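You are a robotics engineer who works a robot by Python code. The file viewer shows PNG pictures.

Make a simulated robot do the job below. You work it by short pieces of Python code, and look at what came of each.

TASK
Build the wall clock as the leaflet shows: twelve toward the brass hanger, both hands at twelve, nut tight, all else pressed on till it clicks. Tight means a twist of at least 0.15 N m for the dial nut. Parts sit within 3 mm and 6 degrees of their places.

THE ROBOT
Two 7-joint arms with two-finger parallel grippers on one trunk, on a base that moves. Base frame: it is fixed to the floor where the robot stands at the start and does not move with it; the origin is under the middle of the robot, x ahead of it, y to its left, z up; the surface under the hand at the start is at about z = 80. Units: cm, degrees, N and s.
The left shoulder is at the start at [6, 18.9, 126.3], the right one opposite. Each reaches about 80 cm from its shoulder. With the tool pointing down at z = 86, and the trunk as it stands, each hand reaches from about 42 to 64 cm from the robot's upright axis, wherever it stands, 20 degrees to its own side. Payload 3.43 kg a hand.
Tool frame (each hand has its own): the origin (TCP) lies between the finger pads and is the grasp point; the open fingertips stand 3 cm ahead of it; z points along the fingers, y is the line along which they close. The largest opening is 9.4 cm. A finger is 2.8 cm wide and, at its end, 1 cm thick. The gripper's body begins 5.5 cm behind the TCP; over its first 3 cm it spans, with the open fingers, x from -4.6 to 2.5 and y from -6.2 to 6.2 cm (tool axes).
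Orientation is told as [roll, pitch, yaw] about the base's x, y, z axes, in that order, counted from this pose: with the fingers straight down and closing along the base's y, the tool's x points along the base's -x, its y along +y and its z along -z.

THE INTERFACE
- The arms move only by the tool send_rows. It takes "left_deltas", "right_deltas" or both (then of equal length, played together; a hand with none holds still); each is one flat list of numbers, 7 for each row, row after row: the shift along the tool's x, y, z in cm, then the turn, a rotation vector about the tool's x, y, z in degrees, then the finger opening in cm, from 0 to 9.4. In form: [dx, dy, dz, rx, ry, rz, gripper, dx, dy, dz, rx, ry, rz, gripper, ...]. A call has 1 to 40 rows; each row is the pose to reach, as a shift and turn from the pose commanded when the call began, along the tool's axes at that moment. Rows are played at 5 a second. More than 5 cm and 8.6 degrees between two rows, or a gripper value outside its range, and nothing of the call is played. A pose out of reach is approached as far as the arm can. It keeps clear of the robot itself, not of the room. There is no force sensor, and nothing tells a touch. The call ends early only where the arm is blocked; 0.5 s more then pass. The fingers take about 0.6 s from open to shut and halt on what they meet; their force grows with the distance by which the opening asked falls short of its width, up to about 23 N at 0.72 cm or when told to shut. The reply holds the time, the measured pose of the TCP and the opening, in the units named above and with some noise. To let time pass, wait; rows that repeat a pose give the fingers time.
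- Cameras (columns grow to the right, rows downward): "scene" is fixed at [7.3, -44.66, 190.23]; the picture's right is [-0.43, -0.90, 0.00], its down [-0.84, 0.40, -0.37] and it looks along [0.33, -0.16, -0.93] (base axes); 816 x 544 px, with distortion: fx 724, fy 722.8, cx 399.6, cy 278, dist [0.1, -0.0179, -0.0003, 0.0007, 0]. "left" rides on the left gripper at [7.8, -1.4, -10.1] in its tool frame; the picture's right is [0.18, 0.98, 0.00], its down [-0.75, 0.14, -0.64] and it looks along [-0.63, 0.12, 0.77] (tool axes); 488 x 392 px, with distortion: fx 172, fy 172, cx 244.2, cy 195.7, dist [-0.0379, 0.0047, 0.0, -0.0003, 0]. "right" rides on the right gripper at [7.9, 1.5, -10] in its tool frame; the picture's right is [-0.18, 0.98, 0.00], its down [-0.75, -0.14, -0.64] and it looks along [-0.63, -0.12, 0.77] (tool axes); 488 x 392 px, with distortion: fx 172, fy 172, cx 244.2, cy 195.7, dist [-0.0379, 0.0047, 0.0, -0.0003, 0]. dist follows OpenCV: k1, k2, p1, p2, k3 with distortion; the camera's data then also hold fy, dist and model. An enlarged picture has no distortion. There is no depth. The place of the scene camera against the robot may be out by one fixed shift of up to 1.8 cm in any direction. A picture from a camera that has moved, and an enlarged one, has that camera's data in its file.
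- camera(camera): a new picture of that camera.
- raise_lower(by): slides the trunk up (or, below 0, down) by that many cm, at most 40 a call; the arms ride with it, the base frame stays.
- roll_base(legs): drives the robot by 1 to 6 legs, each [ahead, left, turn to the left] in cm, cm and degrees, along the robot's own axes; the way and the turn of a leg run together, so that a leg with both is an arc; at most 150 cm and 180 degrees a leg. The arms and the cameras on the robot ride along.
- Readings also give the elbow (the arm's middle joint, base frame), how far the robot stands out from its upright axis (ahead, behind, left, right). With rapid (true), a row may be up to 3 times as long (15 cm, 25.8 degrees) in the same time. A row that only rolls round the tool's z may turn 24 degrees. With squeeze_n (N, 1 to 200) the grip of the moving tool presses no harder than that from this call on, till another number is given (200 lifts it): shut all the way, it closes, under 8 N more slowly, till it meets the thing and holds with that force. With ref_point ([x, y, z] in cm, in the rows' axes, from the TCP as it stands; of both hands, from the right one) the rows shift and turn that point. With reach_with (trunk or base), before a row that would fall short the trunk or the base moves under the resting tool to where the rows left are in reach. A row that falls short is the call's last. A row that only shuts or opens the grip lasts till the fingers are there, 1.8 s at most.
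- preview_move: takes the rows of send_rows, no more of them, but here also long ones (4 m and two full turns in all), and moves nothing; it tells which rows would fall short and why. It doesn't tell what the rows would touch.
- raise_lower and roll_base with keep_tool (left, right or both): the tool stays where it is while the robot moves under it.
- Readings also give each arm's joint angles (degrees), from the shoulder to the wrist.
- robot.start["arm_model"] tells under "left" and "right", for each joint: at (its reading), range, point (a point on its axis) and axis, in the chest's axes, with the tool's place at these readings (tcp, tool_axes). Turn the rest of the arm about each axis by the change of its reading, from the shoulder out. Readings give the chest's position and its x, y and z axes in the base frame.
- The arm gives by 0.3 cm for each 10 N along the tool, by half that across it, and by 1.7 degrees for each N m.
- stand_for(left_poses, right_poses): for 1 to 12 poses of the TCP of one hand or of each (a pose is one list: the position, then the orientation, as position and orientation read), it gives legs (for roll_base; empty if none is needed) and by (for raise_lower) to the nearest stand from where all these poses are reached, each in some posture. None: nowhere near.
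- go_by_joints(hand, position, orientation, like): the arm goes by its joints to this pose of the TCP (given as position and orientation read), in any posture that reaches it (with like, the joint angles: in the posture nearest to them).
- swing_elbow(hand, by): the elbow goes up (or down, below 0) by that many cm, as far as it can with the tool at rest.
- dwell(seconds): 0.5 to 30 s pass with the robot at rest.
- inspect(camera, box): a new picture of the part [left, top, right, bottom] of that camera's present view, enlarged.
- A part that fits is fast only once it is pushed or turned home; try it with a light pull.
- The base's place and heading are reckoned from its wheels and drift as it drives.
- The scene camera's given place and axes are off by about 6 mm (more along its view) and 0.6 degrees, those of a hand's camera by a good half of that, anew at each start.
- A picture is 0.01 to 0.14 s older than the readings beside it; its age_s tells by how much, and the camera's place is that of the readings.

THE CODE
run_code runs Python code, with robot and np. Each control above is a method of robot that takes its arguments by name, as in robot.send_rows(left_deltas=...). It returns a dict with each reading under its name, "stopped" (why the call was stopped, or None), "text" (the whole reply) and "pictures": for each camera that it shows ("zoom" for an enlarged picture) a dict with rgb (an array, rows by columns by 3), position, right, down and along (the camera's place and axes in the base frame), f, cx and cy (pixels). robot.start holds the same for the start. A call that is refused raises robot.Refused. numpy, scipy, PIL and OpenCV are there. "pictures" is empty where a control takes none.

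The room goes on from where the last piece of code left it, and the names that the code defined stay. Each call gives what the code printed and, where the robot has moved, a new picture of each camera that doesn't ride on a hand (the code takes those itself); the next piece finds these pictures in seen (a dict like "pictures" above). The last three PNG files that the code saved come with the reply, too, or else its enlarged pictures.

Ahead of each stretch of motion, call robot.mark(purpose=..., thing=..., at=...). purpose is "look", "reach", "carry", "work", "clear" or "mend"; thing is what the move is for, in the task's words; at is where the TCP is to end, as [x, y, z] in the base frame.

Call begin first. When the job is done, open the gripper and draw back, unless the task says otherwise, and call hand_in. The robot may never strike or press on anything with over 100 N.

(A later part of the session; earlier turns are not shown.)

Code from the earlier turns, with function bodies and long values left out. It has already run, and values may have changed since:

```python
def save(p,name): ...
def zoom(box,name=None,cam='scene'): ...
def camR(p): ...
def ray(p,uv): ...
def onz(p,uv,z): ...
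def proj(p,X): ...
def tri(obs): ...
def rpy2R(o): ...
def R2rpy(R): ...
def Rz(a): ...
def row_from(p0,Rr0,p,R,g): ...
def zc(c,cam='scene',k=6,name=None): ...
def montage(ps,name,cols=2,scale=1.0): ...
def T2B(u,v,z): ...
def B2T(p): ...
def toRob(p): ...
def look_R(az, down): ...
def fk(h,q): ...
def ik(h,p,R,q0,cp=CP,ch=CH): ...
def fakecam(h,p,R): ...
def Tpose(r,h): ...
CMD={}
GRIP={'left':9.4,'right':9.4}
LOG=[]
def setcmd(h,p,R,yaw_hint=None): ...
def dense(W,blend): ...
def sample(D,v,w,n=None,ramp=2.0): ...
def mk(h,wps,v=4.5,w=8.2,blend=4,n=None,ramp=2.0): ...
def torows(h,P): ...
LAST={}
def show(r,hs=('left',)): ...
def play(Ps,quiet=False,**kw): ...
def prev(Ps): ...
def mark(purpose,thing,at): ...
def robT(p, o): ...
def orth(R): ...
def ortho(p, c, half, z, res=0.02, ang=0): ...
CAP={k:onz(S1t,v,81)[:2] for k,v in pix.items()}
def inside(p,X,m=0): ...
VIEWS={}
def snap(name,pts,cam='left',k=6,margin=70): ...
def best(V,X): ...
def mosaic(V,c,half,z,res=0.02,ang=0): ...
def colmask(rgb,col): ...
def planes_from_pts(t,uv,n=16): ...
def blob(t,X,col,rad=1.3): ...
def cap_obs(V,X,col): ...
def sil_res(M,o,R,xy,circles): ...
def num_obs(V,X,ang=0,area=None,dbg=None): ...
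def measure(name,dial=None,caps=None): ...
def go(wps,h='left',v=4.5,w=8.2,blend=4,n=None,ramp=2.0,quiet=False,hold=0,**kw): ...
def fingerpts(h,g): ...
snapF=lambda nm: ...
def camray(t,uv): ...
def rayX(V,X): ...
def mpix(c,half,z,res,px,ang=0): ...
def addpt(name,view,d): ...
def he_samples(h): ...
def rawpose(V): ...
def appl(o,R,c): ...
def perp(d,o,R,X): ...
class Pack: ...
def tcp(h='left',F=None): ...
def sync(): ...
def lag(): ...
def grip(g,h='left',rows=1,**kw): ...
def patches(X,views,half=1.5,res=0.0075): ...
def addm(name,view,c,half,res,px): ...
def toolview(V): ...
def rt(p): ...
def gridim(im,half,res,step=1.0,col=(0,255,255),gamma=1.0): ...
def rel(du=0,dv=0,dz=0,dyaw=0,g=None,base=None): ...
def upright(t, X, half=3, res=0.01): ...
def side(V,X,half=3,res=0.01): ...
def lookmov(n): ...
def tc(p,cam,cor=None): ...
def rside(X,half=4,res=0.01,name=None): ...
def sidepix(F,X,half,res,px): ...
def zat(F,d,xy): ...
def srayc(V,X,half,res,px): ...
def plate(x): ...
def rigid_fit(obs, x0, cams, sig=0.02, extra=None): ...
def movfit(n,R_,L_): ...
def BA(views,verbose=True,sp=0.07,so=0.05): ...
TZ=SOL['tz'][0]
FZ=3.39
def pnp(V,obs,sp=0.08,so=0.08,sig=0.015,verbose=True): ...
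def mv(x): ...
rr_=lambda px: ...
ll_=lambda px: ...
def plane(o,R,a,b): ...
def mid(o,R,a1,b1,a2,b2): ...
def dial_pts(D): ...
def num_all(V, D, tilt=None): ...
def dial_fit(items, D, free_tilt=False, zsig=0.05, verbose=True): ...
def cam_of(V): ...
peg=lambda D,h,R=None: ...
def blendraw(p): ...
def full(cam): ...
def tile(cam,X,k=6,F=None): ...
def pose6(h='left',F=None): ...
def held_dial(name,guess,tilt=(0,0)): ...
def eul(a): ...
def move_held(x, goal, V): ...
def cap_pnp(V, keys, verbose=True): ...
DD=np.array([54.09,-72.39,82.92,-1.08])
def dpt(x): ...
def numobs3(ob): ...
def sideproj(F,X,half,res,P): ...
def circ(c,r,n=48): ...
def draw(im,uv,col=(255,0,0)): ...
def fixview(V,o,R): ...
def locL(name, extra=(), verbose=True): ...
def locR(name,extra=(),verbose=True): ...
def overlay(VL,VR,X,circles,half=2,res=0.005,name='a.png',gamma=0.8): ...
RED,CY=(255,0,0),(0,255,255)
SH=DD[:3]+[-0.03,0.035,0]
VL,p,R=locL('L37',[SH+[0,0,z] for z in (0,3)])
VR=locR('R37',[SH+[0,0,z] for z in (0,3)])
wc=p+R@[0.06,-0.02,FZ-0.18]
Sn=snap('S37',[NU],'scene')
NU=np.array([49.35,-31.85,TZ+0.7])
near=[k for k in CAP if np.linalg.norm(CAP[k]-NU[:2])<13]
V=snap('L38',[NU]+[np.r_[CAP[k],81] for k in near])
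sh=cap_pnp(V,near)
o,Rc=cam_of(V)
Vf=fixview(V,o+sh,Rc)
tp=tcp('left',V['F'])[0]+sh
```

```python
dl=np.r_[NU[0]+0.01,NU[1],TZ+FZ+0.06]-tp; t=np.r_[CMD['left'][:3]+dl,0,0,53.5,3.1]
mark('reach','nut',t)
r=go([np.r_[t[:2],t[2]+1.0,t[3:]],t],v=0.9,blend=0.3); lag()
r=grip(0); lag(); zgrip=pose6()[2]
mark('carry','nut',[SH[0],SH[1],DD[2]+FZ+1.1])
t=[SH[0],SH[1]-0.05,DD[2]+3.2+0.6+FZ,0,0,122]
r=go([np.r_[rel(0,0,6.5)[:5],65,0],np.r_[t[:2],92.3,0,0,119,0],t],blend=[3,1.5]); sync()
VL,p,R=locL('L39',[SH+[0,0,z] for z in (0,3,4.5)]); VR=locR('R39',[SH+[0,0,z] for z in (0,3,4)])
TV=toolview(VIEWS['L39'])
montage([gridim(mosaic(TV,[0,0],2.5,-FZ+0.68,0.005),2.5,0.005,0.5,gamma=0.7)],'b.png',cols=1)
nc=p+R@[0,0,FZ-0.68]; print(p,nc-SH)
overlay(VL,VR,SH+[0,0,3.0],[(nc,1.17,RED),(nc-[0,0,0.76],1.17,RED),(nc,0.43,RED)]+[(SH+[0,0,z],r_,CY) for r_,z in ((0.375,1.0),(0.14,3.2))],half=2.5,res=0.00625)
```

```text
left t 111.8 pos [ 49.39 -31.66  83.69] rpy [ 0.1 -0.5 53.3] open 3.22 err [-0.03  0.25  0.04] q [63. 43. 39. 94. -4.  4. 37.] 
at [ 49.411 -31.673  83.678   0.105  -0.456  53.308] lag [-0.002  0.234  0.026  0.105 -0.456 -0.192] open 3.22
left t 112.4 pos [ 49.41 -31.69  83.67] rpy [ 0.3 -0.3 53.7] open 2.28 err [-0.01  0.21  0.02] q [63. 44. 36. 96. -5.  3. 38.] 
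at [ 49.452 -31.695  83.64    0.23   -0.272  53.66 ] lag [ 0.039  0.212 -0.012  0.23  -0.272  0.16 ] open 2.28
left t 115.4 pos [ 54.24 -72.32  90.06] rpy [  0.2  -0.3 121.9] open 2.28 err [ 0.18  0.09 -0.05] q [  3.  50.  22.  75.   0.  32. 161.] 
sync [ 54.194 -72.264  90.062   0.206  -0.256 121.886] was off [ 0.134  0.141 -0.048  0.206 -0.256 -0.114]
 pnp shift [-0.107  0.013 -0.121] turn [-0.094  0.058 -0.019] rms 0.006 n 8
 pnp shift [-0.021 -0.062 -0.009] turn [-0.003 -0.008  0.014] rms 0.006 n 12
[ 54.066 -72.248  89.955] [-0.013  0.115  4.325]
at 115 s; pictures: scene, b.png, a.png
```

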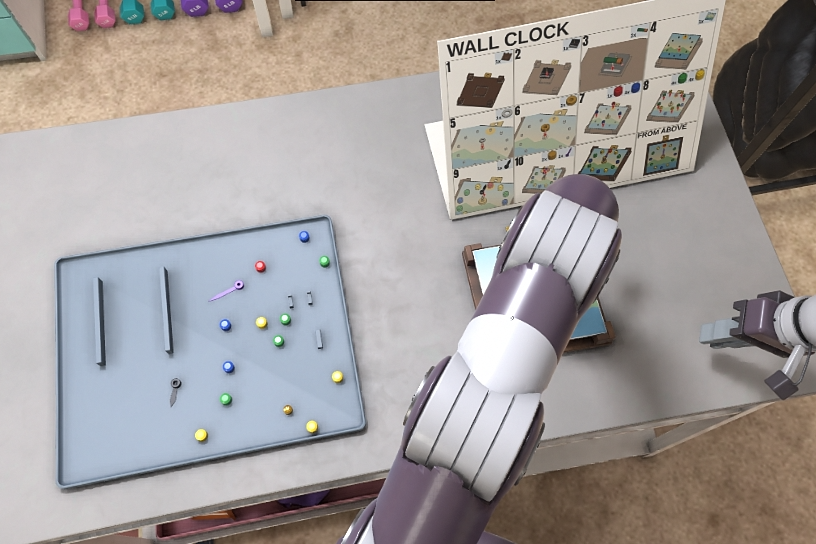

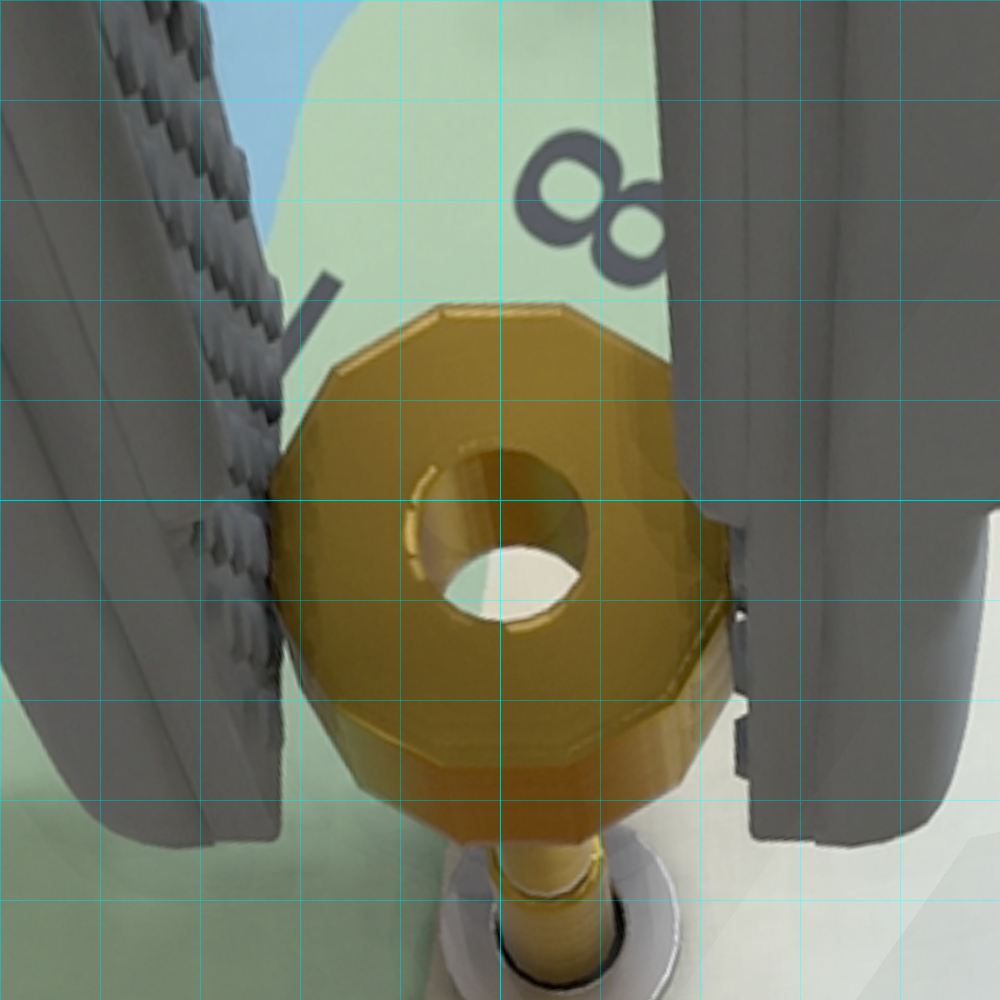

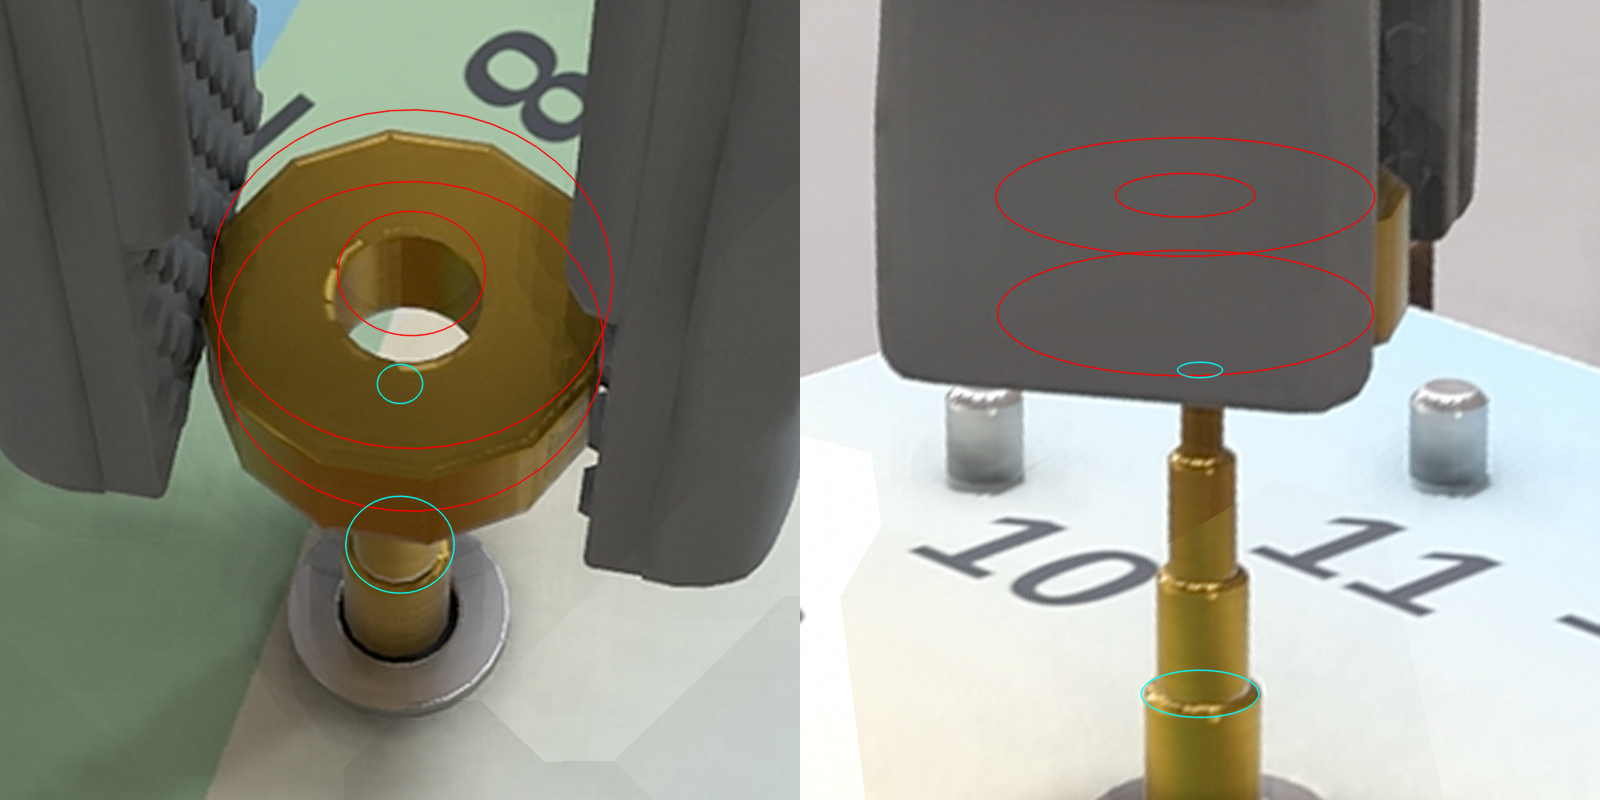

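```python
NOFF=np.array([0.19,-0.015,FZ+0.08])   # the nut's underside in the tool's axes
SH=DD[:3]+[-0.02,0.025,0]
nb=p+R@NOFF; e=SH-nb; print(e)
t=rel(e[0],e[1],-0.2); t[3]-=0.2; t[4]+=0.25; t2=t.copy(); t2[2]=CMD['left'][2]+e[2]+1.25
mark('carry','nut',t2)
r=go([t,t2],v=0.6,blend=0.1); lag()
VL,p,R=locL('L40',[SH+[0,0,z] for z in (0,3)]); VR=locR('R40',[SH+[0,0,z] for z in (0,3)])
nb=p+R@NOFF; print(p,R2rpy(R),nb-SH)
overlay(VL,VR,SH+[0,0,1.5],[(nb,1.19,RED),(nb+[0,0,0.8],1.19,RED),(nb+[0,0,0.8],0.43,RED)]+[(SH+[0,0,z],r_,CY) for r_,z in ((0.375,1.0),(0.14,3.2))],half=2.5,res=0.00625)
```

```text
[-0.085  0.027 -3.564]
left t 116.8 pos [ 54.04 -72.45  87.72] rpy [ -0.1   0.1 121.8] open 2.28 err [-0.07 -0.21 -0.03] q [  3.  54.  23.  73.  -0.  30. 162.] 
at [ 54.053 -72.374  87.737  -0.111   0.027 121.834] lag [-0.056 -0.137 -0.011 -0.117  0.032 -0.052] open 2.28
 pnp shift [-0.067  0.074 -0.101] turn [-0.001  0.019 -0.057] rms 0.004 n 7
 pnp shift [-0.01  -0.097  0.022] turn [ 0.036 -0.011 -0.016] rms 0.007 n 10
[ 53.983 -72.303  87.636] [ -0.132   0.022 121.89 ] [ 0.033 -0.089  1.246]
at 117 s; pictures: scene, a.png
```

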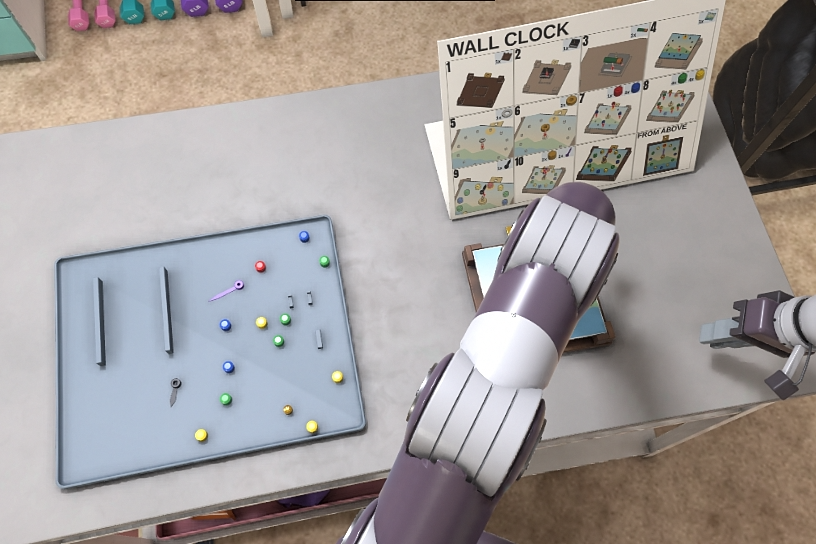

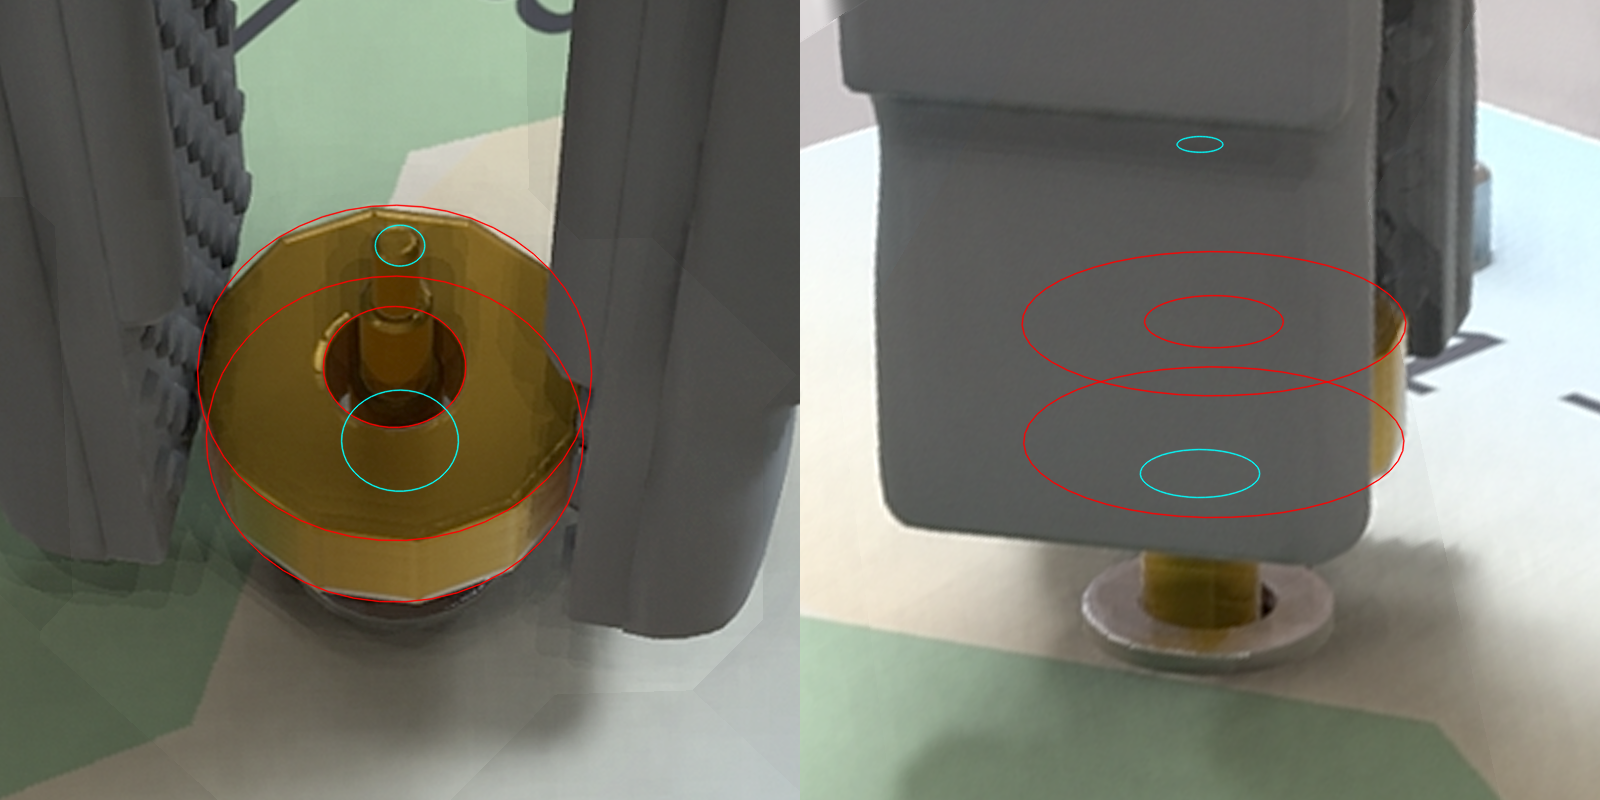

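```python
mark('work','nut',rel(-0.045,0.085,-0.55))
r=go([rel(-0.045,0.085,-0.03),rel(-0.045,0.085,-0.55)],v=0.2,blend=0.02); lag()
def looknut(n):
    global VL,VR,p,R,nb
    VL,p,R=locL('L'+n,[SH+[0,0,z] for z in (0,3)]); VR=locR('R'+n,[SH+[0,0,z] for z in (0,3)])
    nb=p+R@NOFF; print('tool',p,R2rpy(R),'nut underside',nb-SH)
    overlay(VL,VR,SH+[0,0,1.2],[(nb,1.19,RED),(nb+[0,0,0.8],0.43,RED)]+[(SH+[0,0,z],r_,CY) for r_,z in ((0.14,3.2),)],half=2.5,res=0.00625)
looknut('41')
```

```text
left t 118.2 pos [ 54.02 -72.17  87.13] rpy [ -0.1   0.2 121.8] open 2.28 err [-0.04 -0.02 -0.07] q [  3.  54.  23.  73.  -0.  29. 162.] 
at [ 54.014 -72.135  87.134  -0.174   0.135 121.826] lag [-0.05   0.018 -0.064 -0.18   0.14  -0.06 ] open 2.28
 pnp shift [-0.097 -0.043 -0.077] turn [-0.014  0.032 -0.043] rms 0.004 n 7
 pnp shift [-0.009 -0.1    0.015] turn [ 0.039 -0.003 -0.009] rms 0.007 n 10
tool [ 53.91  -72.181  87.059] [ -0.174   0.121 121.88 ] nut underside [-0.034  0.03   0.669]
at 118 s; pictures: scene, a.png
```

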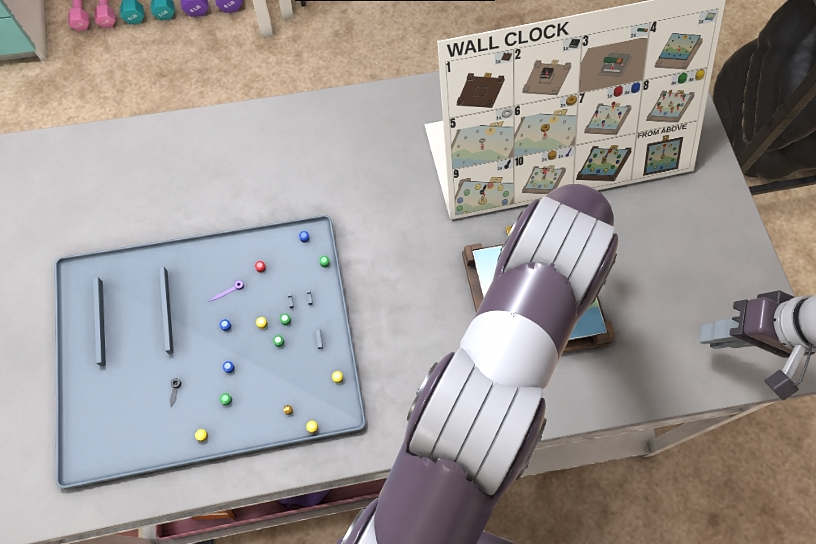

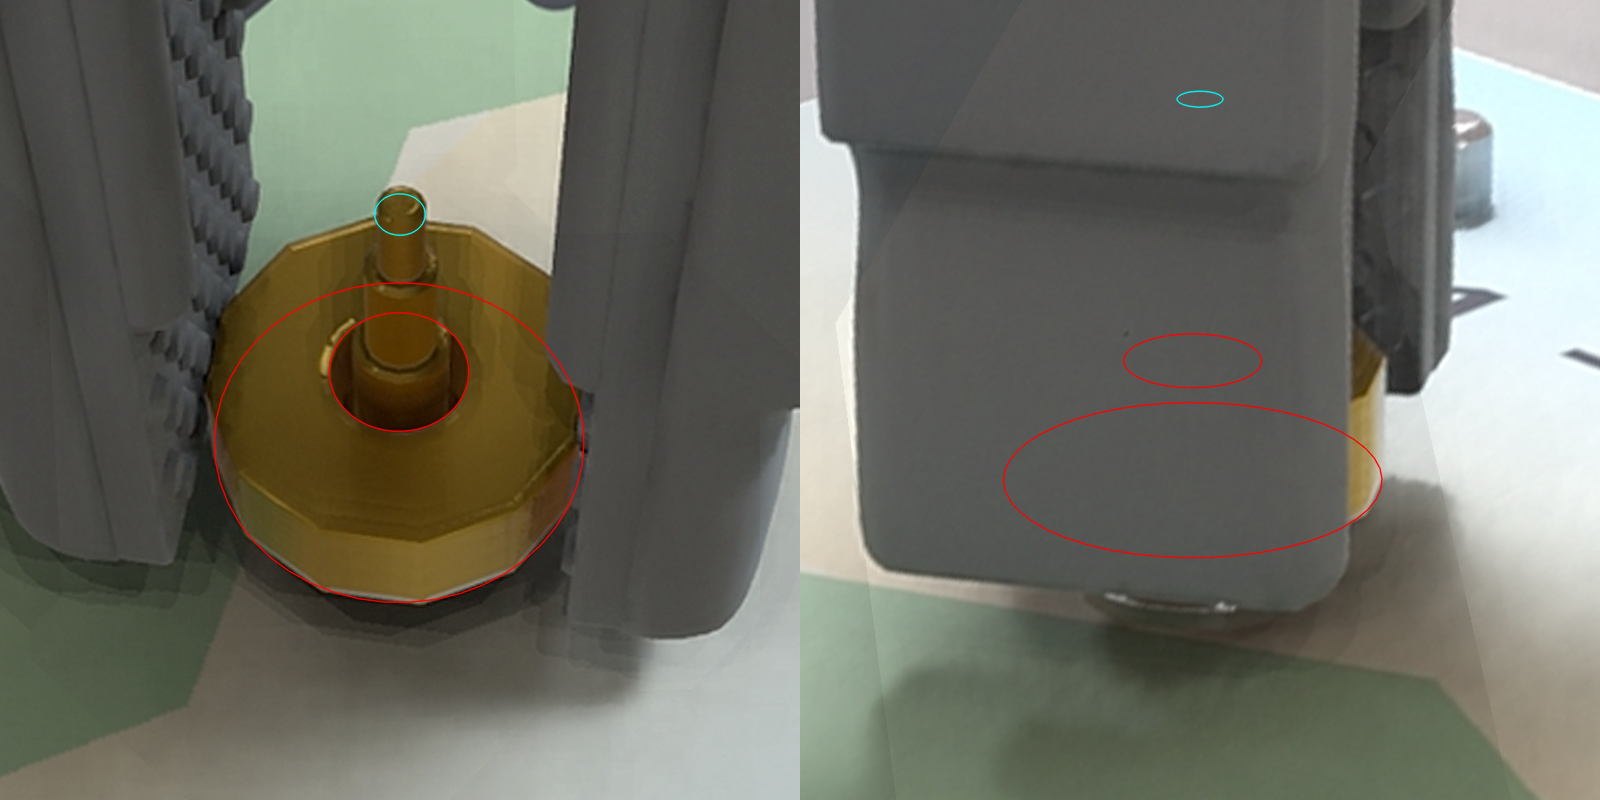

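```python
mark('work','nut',rel(0.02,-0.02,-0.35))
r=go([rel(0.02,-0.02,-0.35)],v=0.2); lag(); looknut('42')
```

```text
left t 119.1 pos [ 53.92 -72.29  86.87] rpy [  0.    0.1 121.8] open 2.28 err [-0.17 -0.12  0.02] q [  3.  55.  23.  72.  -0.  29. 162.] 
at [ 53.941 -72.243  86.905  -0.073   0.041 121.789] lag [-0.143 -0.07   0.057 -0.079  0.047 -0.098] open 2.28
 pnp shift [ 0.027  0.032 -0.002] turn [-0.     0.007 -0.013] rms 0.002 n 6
 pnp shift [-0.07  -0.091  0.049] turn [-0.017 -0.011  0.014] rms 0.006 n 10
tool [ 53.966 -72.212  86.903] [ -0.076   0.04  121.803] nut underside [0.014 0.    0.513]
at 119 s; pictures: scene, a.png
```

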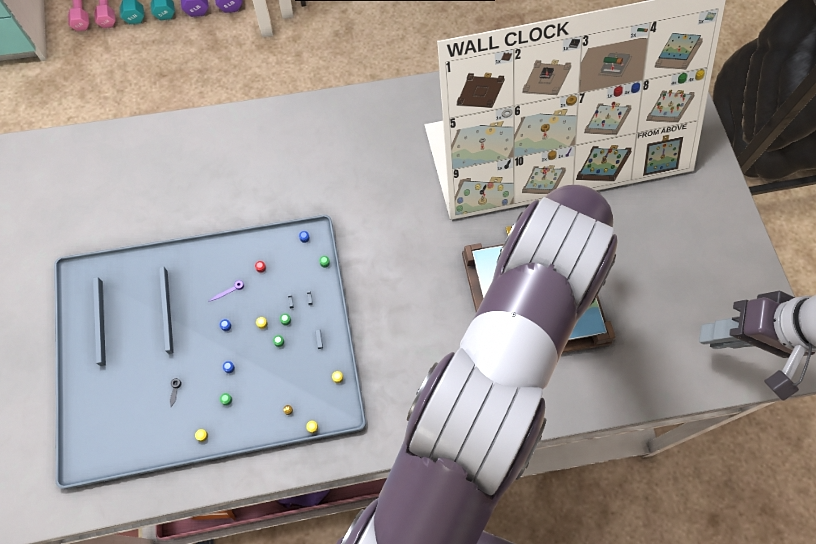

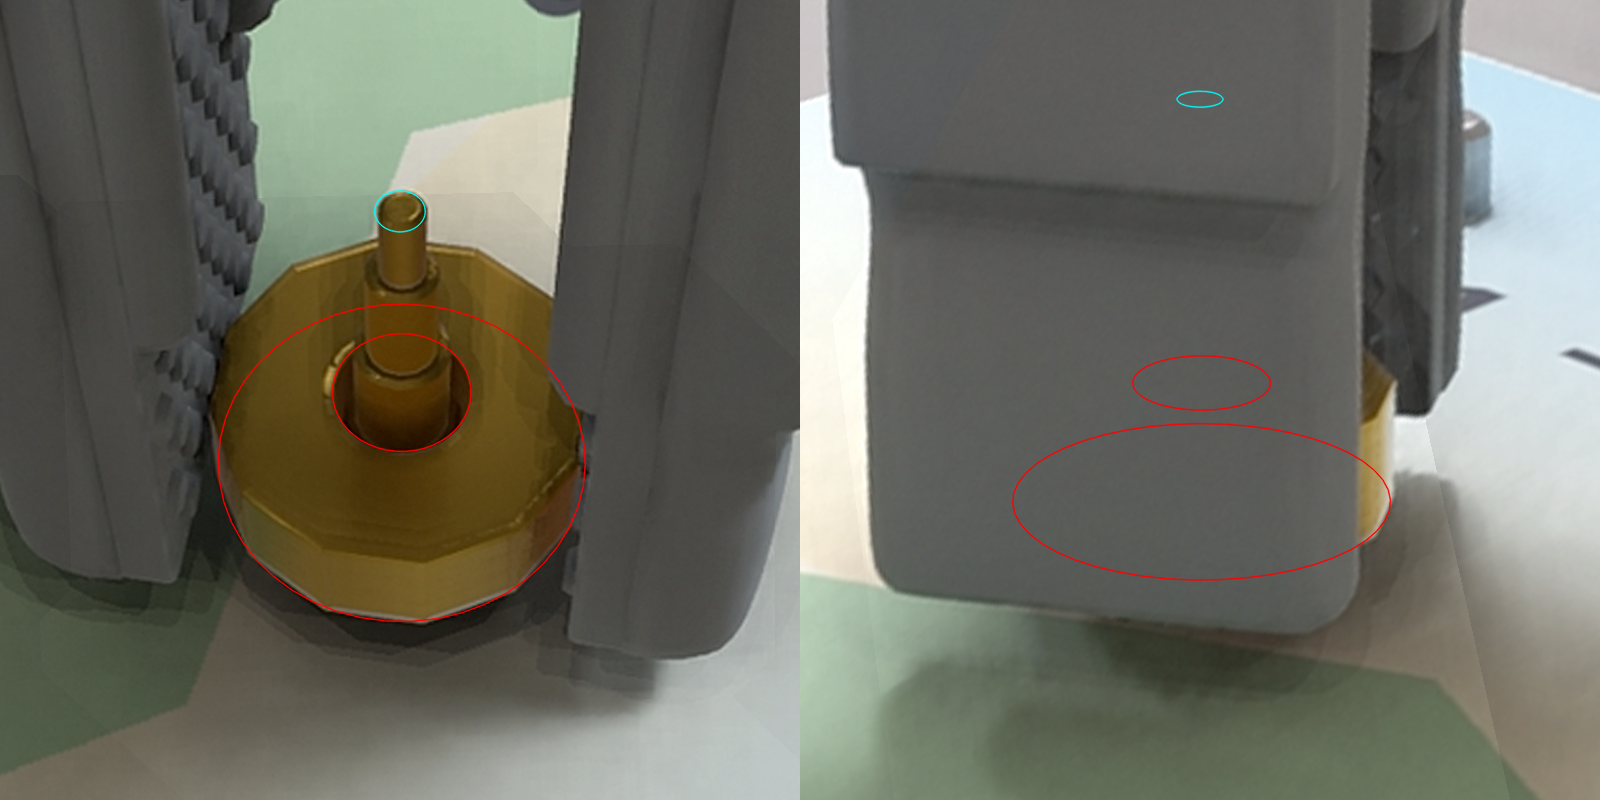

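```python
def spin(deg,dz=0.0,ref=(0,0),g=None,step=20,quiet=False):
    # deg > 0: clockwise seen from above, about the point ref in the tool's x, y; dz > 0: down
    g=GRIP['left'] if g is None else g
    n=int(np.ceil(abs(deg)/step+1.5)); D_=np.zeros((2,7)); D_[1,5]=1
    fr=sample(D_,1,step/abs(deg),n,1.5)[:,5]
    rows=[]
    for f in fr: rows+=[0.0,0.0,float(dz*f),0.0,0.0,float(deg*f),float(g)]
    kw={'ref_point':[float(ref[0]),float(ref[1]),0.0]} if np.hypot(*ref)>1e-6 else {}
    r=robot.send_rows(left_deltas=rows,**kw)
    c=CMD['left']; Ra=rpy2R(c[3:]); Rb=Ra@Rz(deg); q=np.r_[ref,0.0]
    o=R2rpy(Rb); o[2]+=360*np.round((c[5]-deg-o[2])/360)
    CMD['left']=np.r_[c[:3]+Ra@(q+[0,0,dz])-Rb@q,o]; GRIP['left']=g
    LAST.update(r); LOG.append(({h:CMD[h].copy() for h in CMD},{k:v for k,v in r.items() if k!='pictures'}))
    if r['stopped']: print('STOPPED',r['text'][:500])
    if not quiet: show(r)
    return r
mark('work','nut',CMD['left'])
try:
    r=spin(77,0,NOFF[:2],step=16)
except robot.Refused as ex:
    print('refused',ex); r=spin(77,0,NOFF[:2],step=8.2)
lag(); looknut('43')
```

```text
left t 120.8 pos [ 54.21 -72.33  86.96] rpy [-0.4 -0.2 45.5] open 2.28 err [-0.11 -0.15  0.11] q [ 3. 55. 23. 72. -0. 29. 85.] 
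at [ 54.225 -72.294  86.93   -0.364  -0.152  45.445] lag [-0.096 -0.112  0.081 -0.37  -0.157  0.558] open 2.28
 pnp shift [ 0.031  0.048 -0.051] turn [-0.014  0.095 -0.178] rms 0.003 n 7
 pnp shift [-0.056 -0.101 -0.001] turn [-0.046  0.011  0.031] rms 0.003 n 8
tool [ 54.24  -72.232  86.88 ] [-0.403 -0.172 45.642] nut underside [ 0.073 -0.023  0.49 ]
at 121 s; pictures: scene, a.png
```

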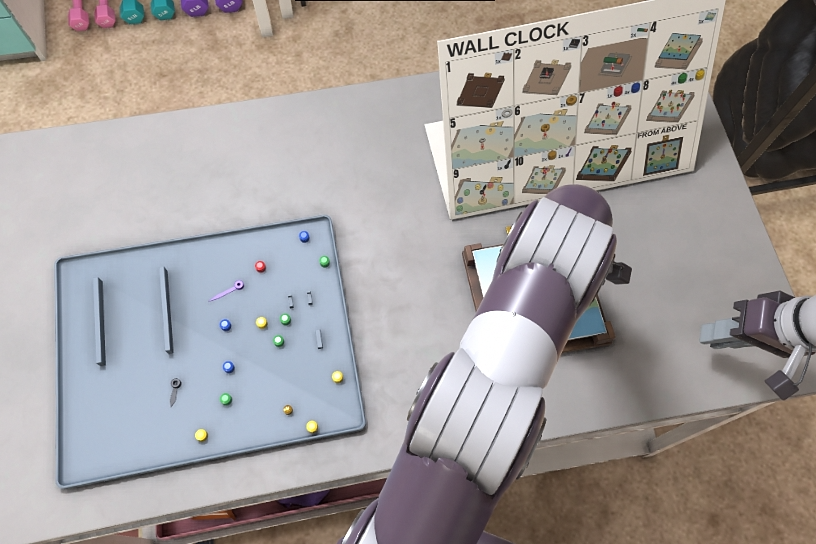

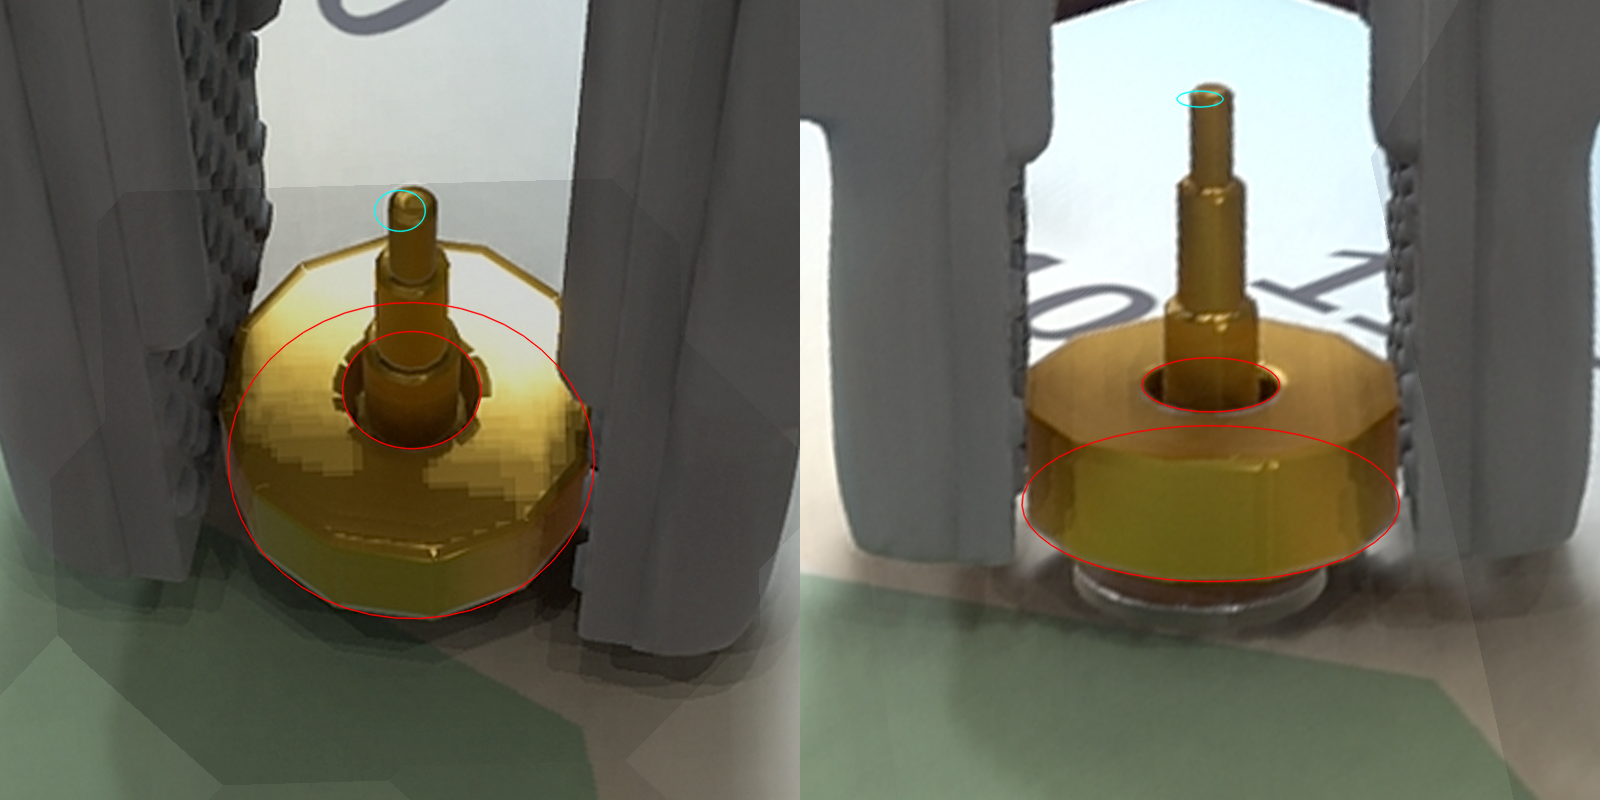

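```python
print(pose6(), GRIP)
```

```text
[ 54.225 -72.294  86.93   -0.364  -0.152  45.445] {'left': 0.0, 'right': 1.0}
at 121 s; pictures: none, as the robot has not moved
```

```python
print(CMD, SH, DD, NOFF)
looknut('n3')
S=full('scene'); save(S,'b.png')
print(LAST['text'][:1500])
```

```text
{'left': array([ 54.321, -72.181,  86.848,   0.007,   0.005,  44.886]), 'right': array([ 40.65 , -94.717,  88.81 ,  25.1  ,  -3.8  , -26.5  ])} [ 54.07  -72.365  82.92 ] [ 54.09 -72.39  82.92  -1.08] [ 0.19  -0.015  3.47 ]
 pnp shift [ 0.033  0.047 -0.051] turn [-0.01   0.103 -0.177] rms 0.003 n 7
 pnp shift [-0.056 -0.102 -0.001] turn [-0.045  0.011  0.032] rms 0.004 n 8
tool [ 54.24  -72.232  86.88 ] [-0.396 -0.167 45.646] nut underside [ 0.072 -0.023  0.49 ]
time: 120.8
left_position: [33.64, -83.9, 86.96]
left_orientation: [-0.4, -0.2, 30.5]
left_opening: 2.28
left_joint angles: [3.0, 54.8, 23.4, 72.2, -0.3, 29.1, 85.3]
left_elbow: [23.94, -70.02, 129.21]
right_position: [14.74, -102.06, 88.78]
right_orientation: [25.0, -4.0, -41.5]
right_opening: 0.99
right_joint angles: [-6.3, 68.6, 15.8, 51.1, 33.7, 50.3, -33.8]
right_elbow: [-5.58, -90.56, 124.5]
left joints allow a turn about the tool's z of: [250.0, -80.0]
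trunk travel left (down, up): [-77.6, 21.4]
robot x, y, heading: [-12.26, -51.44, -57.4]
stands out: [63.3, 26.0, 26.1, 26.1]
chest position: [-12.0, -51.79, 120.33]
chest axes: [[0.5374, -0.8433, -0.0023], [0.8433, 0.5374, -0.0001], [0.0013, -0.0019, 1.0]]
at 121 s; pictures: a.png, b.png
```

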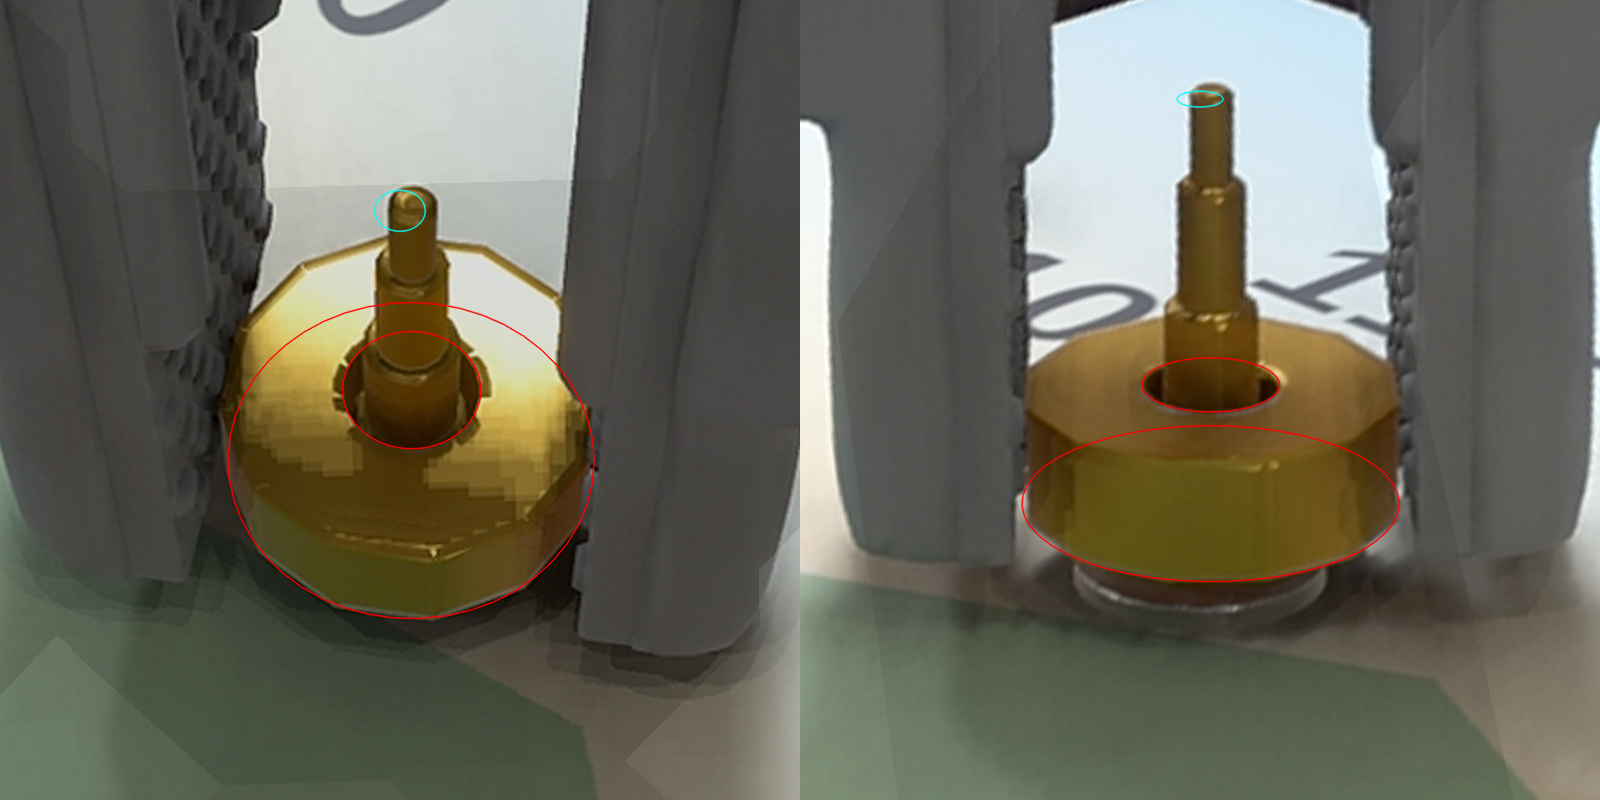

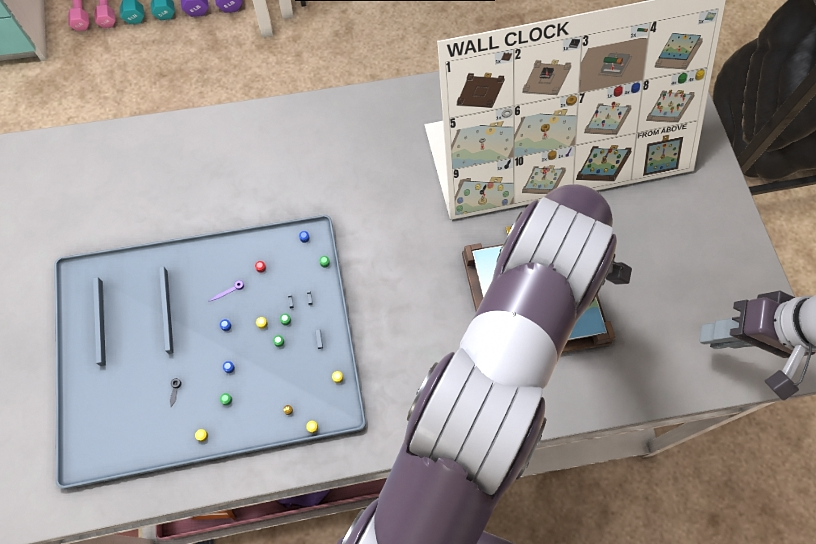

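```python
def spin(deg,dz=0.0,ref=(0,0),g=None,step=16,quiet=False,shift=(0,0)):
    # deg > 0: clockwise seen from above, about the point ref in the tool's x, y; dz > 0: down
    g=GRIP['left'] if g is None else g
    n=int(np.ceil(abs(deg)/step+1.5)); D_=np.zeros((2,7)); D_[1,5]=1
    fr=sample(D_,1,step/abs(deg),n,1.5)[:,5]
    c=CMD['left']; Ra=rpy2R(c[3:]); s=Ra.T@np.r_[shift,0.0]+[0,0,dz]
    rows=[]
    for f in fr: rows+=[float(s[0]*f),float(s[1]*f),float(s[2]*f),0.0,0.0,float(deg*f),float(g)]
    kw={'ref_point':[float(ref[0]),float(ref[1]),0.0]} if np.hypot(*ref)>1e-6 else {}
    r=robot.send_rows(left_deltas=rows,**kw)
    Rb=Ra@Rz(deg); q=np.r_[ref,0.0]
    o=R2rpy(Rb); o[2]+=360*np.round((c[5]-deg-o[2])/360)
    CMD['left']=np.r_[c[:3]+Ra@(q+s)-Rb@q,o]; GRIP['left']=g
    LAST.update(r); LOG.append(({h:CMD[h].copy() for h in CMD},{k:v for k,v in r.items() if k!='pictures'}))
    if r['stopped']: print('STOPPED',r['text'][:500])
    if not quiet: show(r)
    return r
mark('work','nut',CMD['left'])
spin(130,0.05,NOFF[:2],shift=(-0.05,0.015))
lag()
looknut('n4')
```

```text
left t 123.2 pos [ 54.23 -72.6   86.96] rpy [  0.1   0.  -84.9] open 2.28 err [ 0.05 -0.1   0.16] q [  3.  55.  23.  71.  -0.  30. -45.] 
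at [ 54.214 -72.563  86.945   0.136  -0.012 -84.907] lag [ 0.036 -0.064  0.147  0.144 -0.014  0.207] open 2.28
 pnp shift [-0.105 -0.043 -0.107] turn [ 0.009  0.234 -0.036] rms 0.004 n 5
 pnp shift [-0.053 -0.082  0.012] turn [-0.026  0.028  0.009] rms 0.006 n 9
tool [ 54.159 -72.59   86.837] [  0.288   0.025 -84.728] nut underside [ 0.074 -0.034  0.447]
at 123 s; pictures: scene, a.png
```

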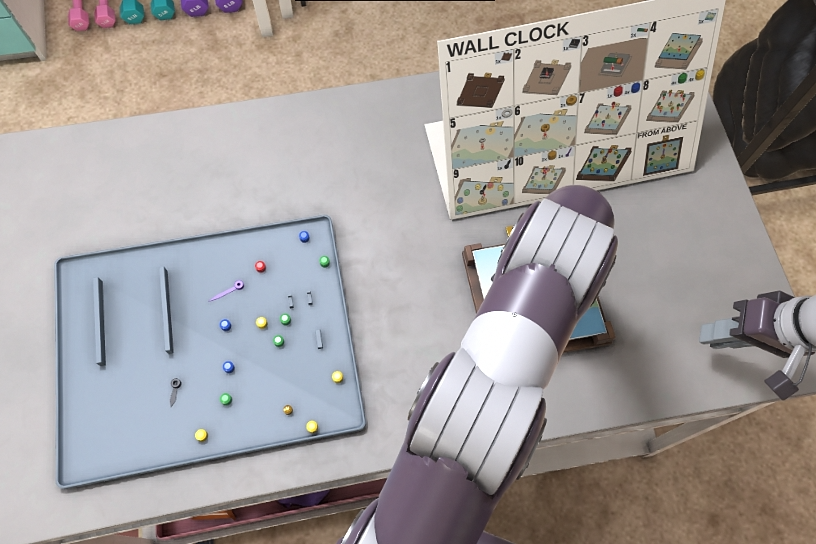

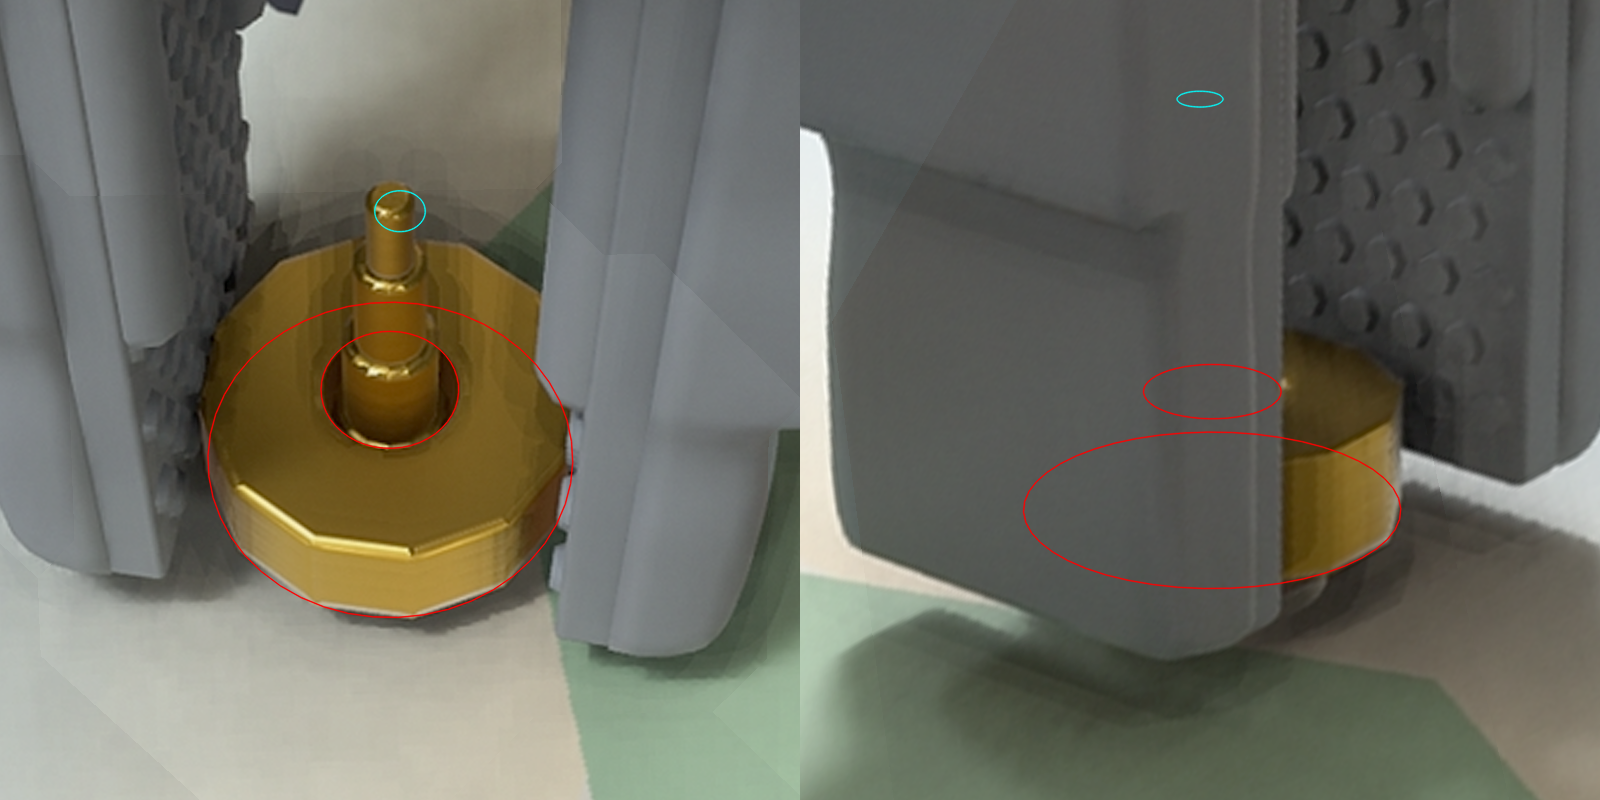

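```python
mark('work','nut',CMD['left'])
spin(115,0.035,NOFF[:2])
lag()
looknut('n5')
print([l for l in LAST['text'].split('\n') if 'allow' in l])
```

```text
left t 125.3 pos [ 54.06 -72.48  86.82] rpy [  -0.3    0.5 -199.9] open 2.28 err [ 0.1  -0.22  0.06] q [   2.   54.   24.   72.   -1.   29. -159.] 
at [  54.04   -72.398   86.818   -0.305    0.506 -199.873] lag [ 0.076 -0.138  0.054 -0.307  0.514  0.24 ] open 2.28
 pnp shift [-0.132  0.04  -0.034] turn [-0.021  0.05  -0.013] rms 0.003 n 8
 pnp shift [-0.066 -0.05   0.022] turn [-0.071 -0.029  0.03 ] rms 0.006 n 9
tool [ 53.902 -72.369  86.787] [ -0.271   0.491 160.169] nut underside [ 0.05  -0.049  0.399]
["left joints allow a turn about the tool's z of: [10.0, -330.0]"]
at 125 s; pictures: scene, a.png
```

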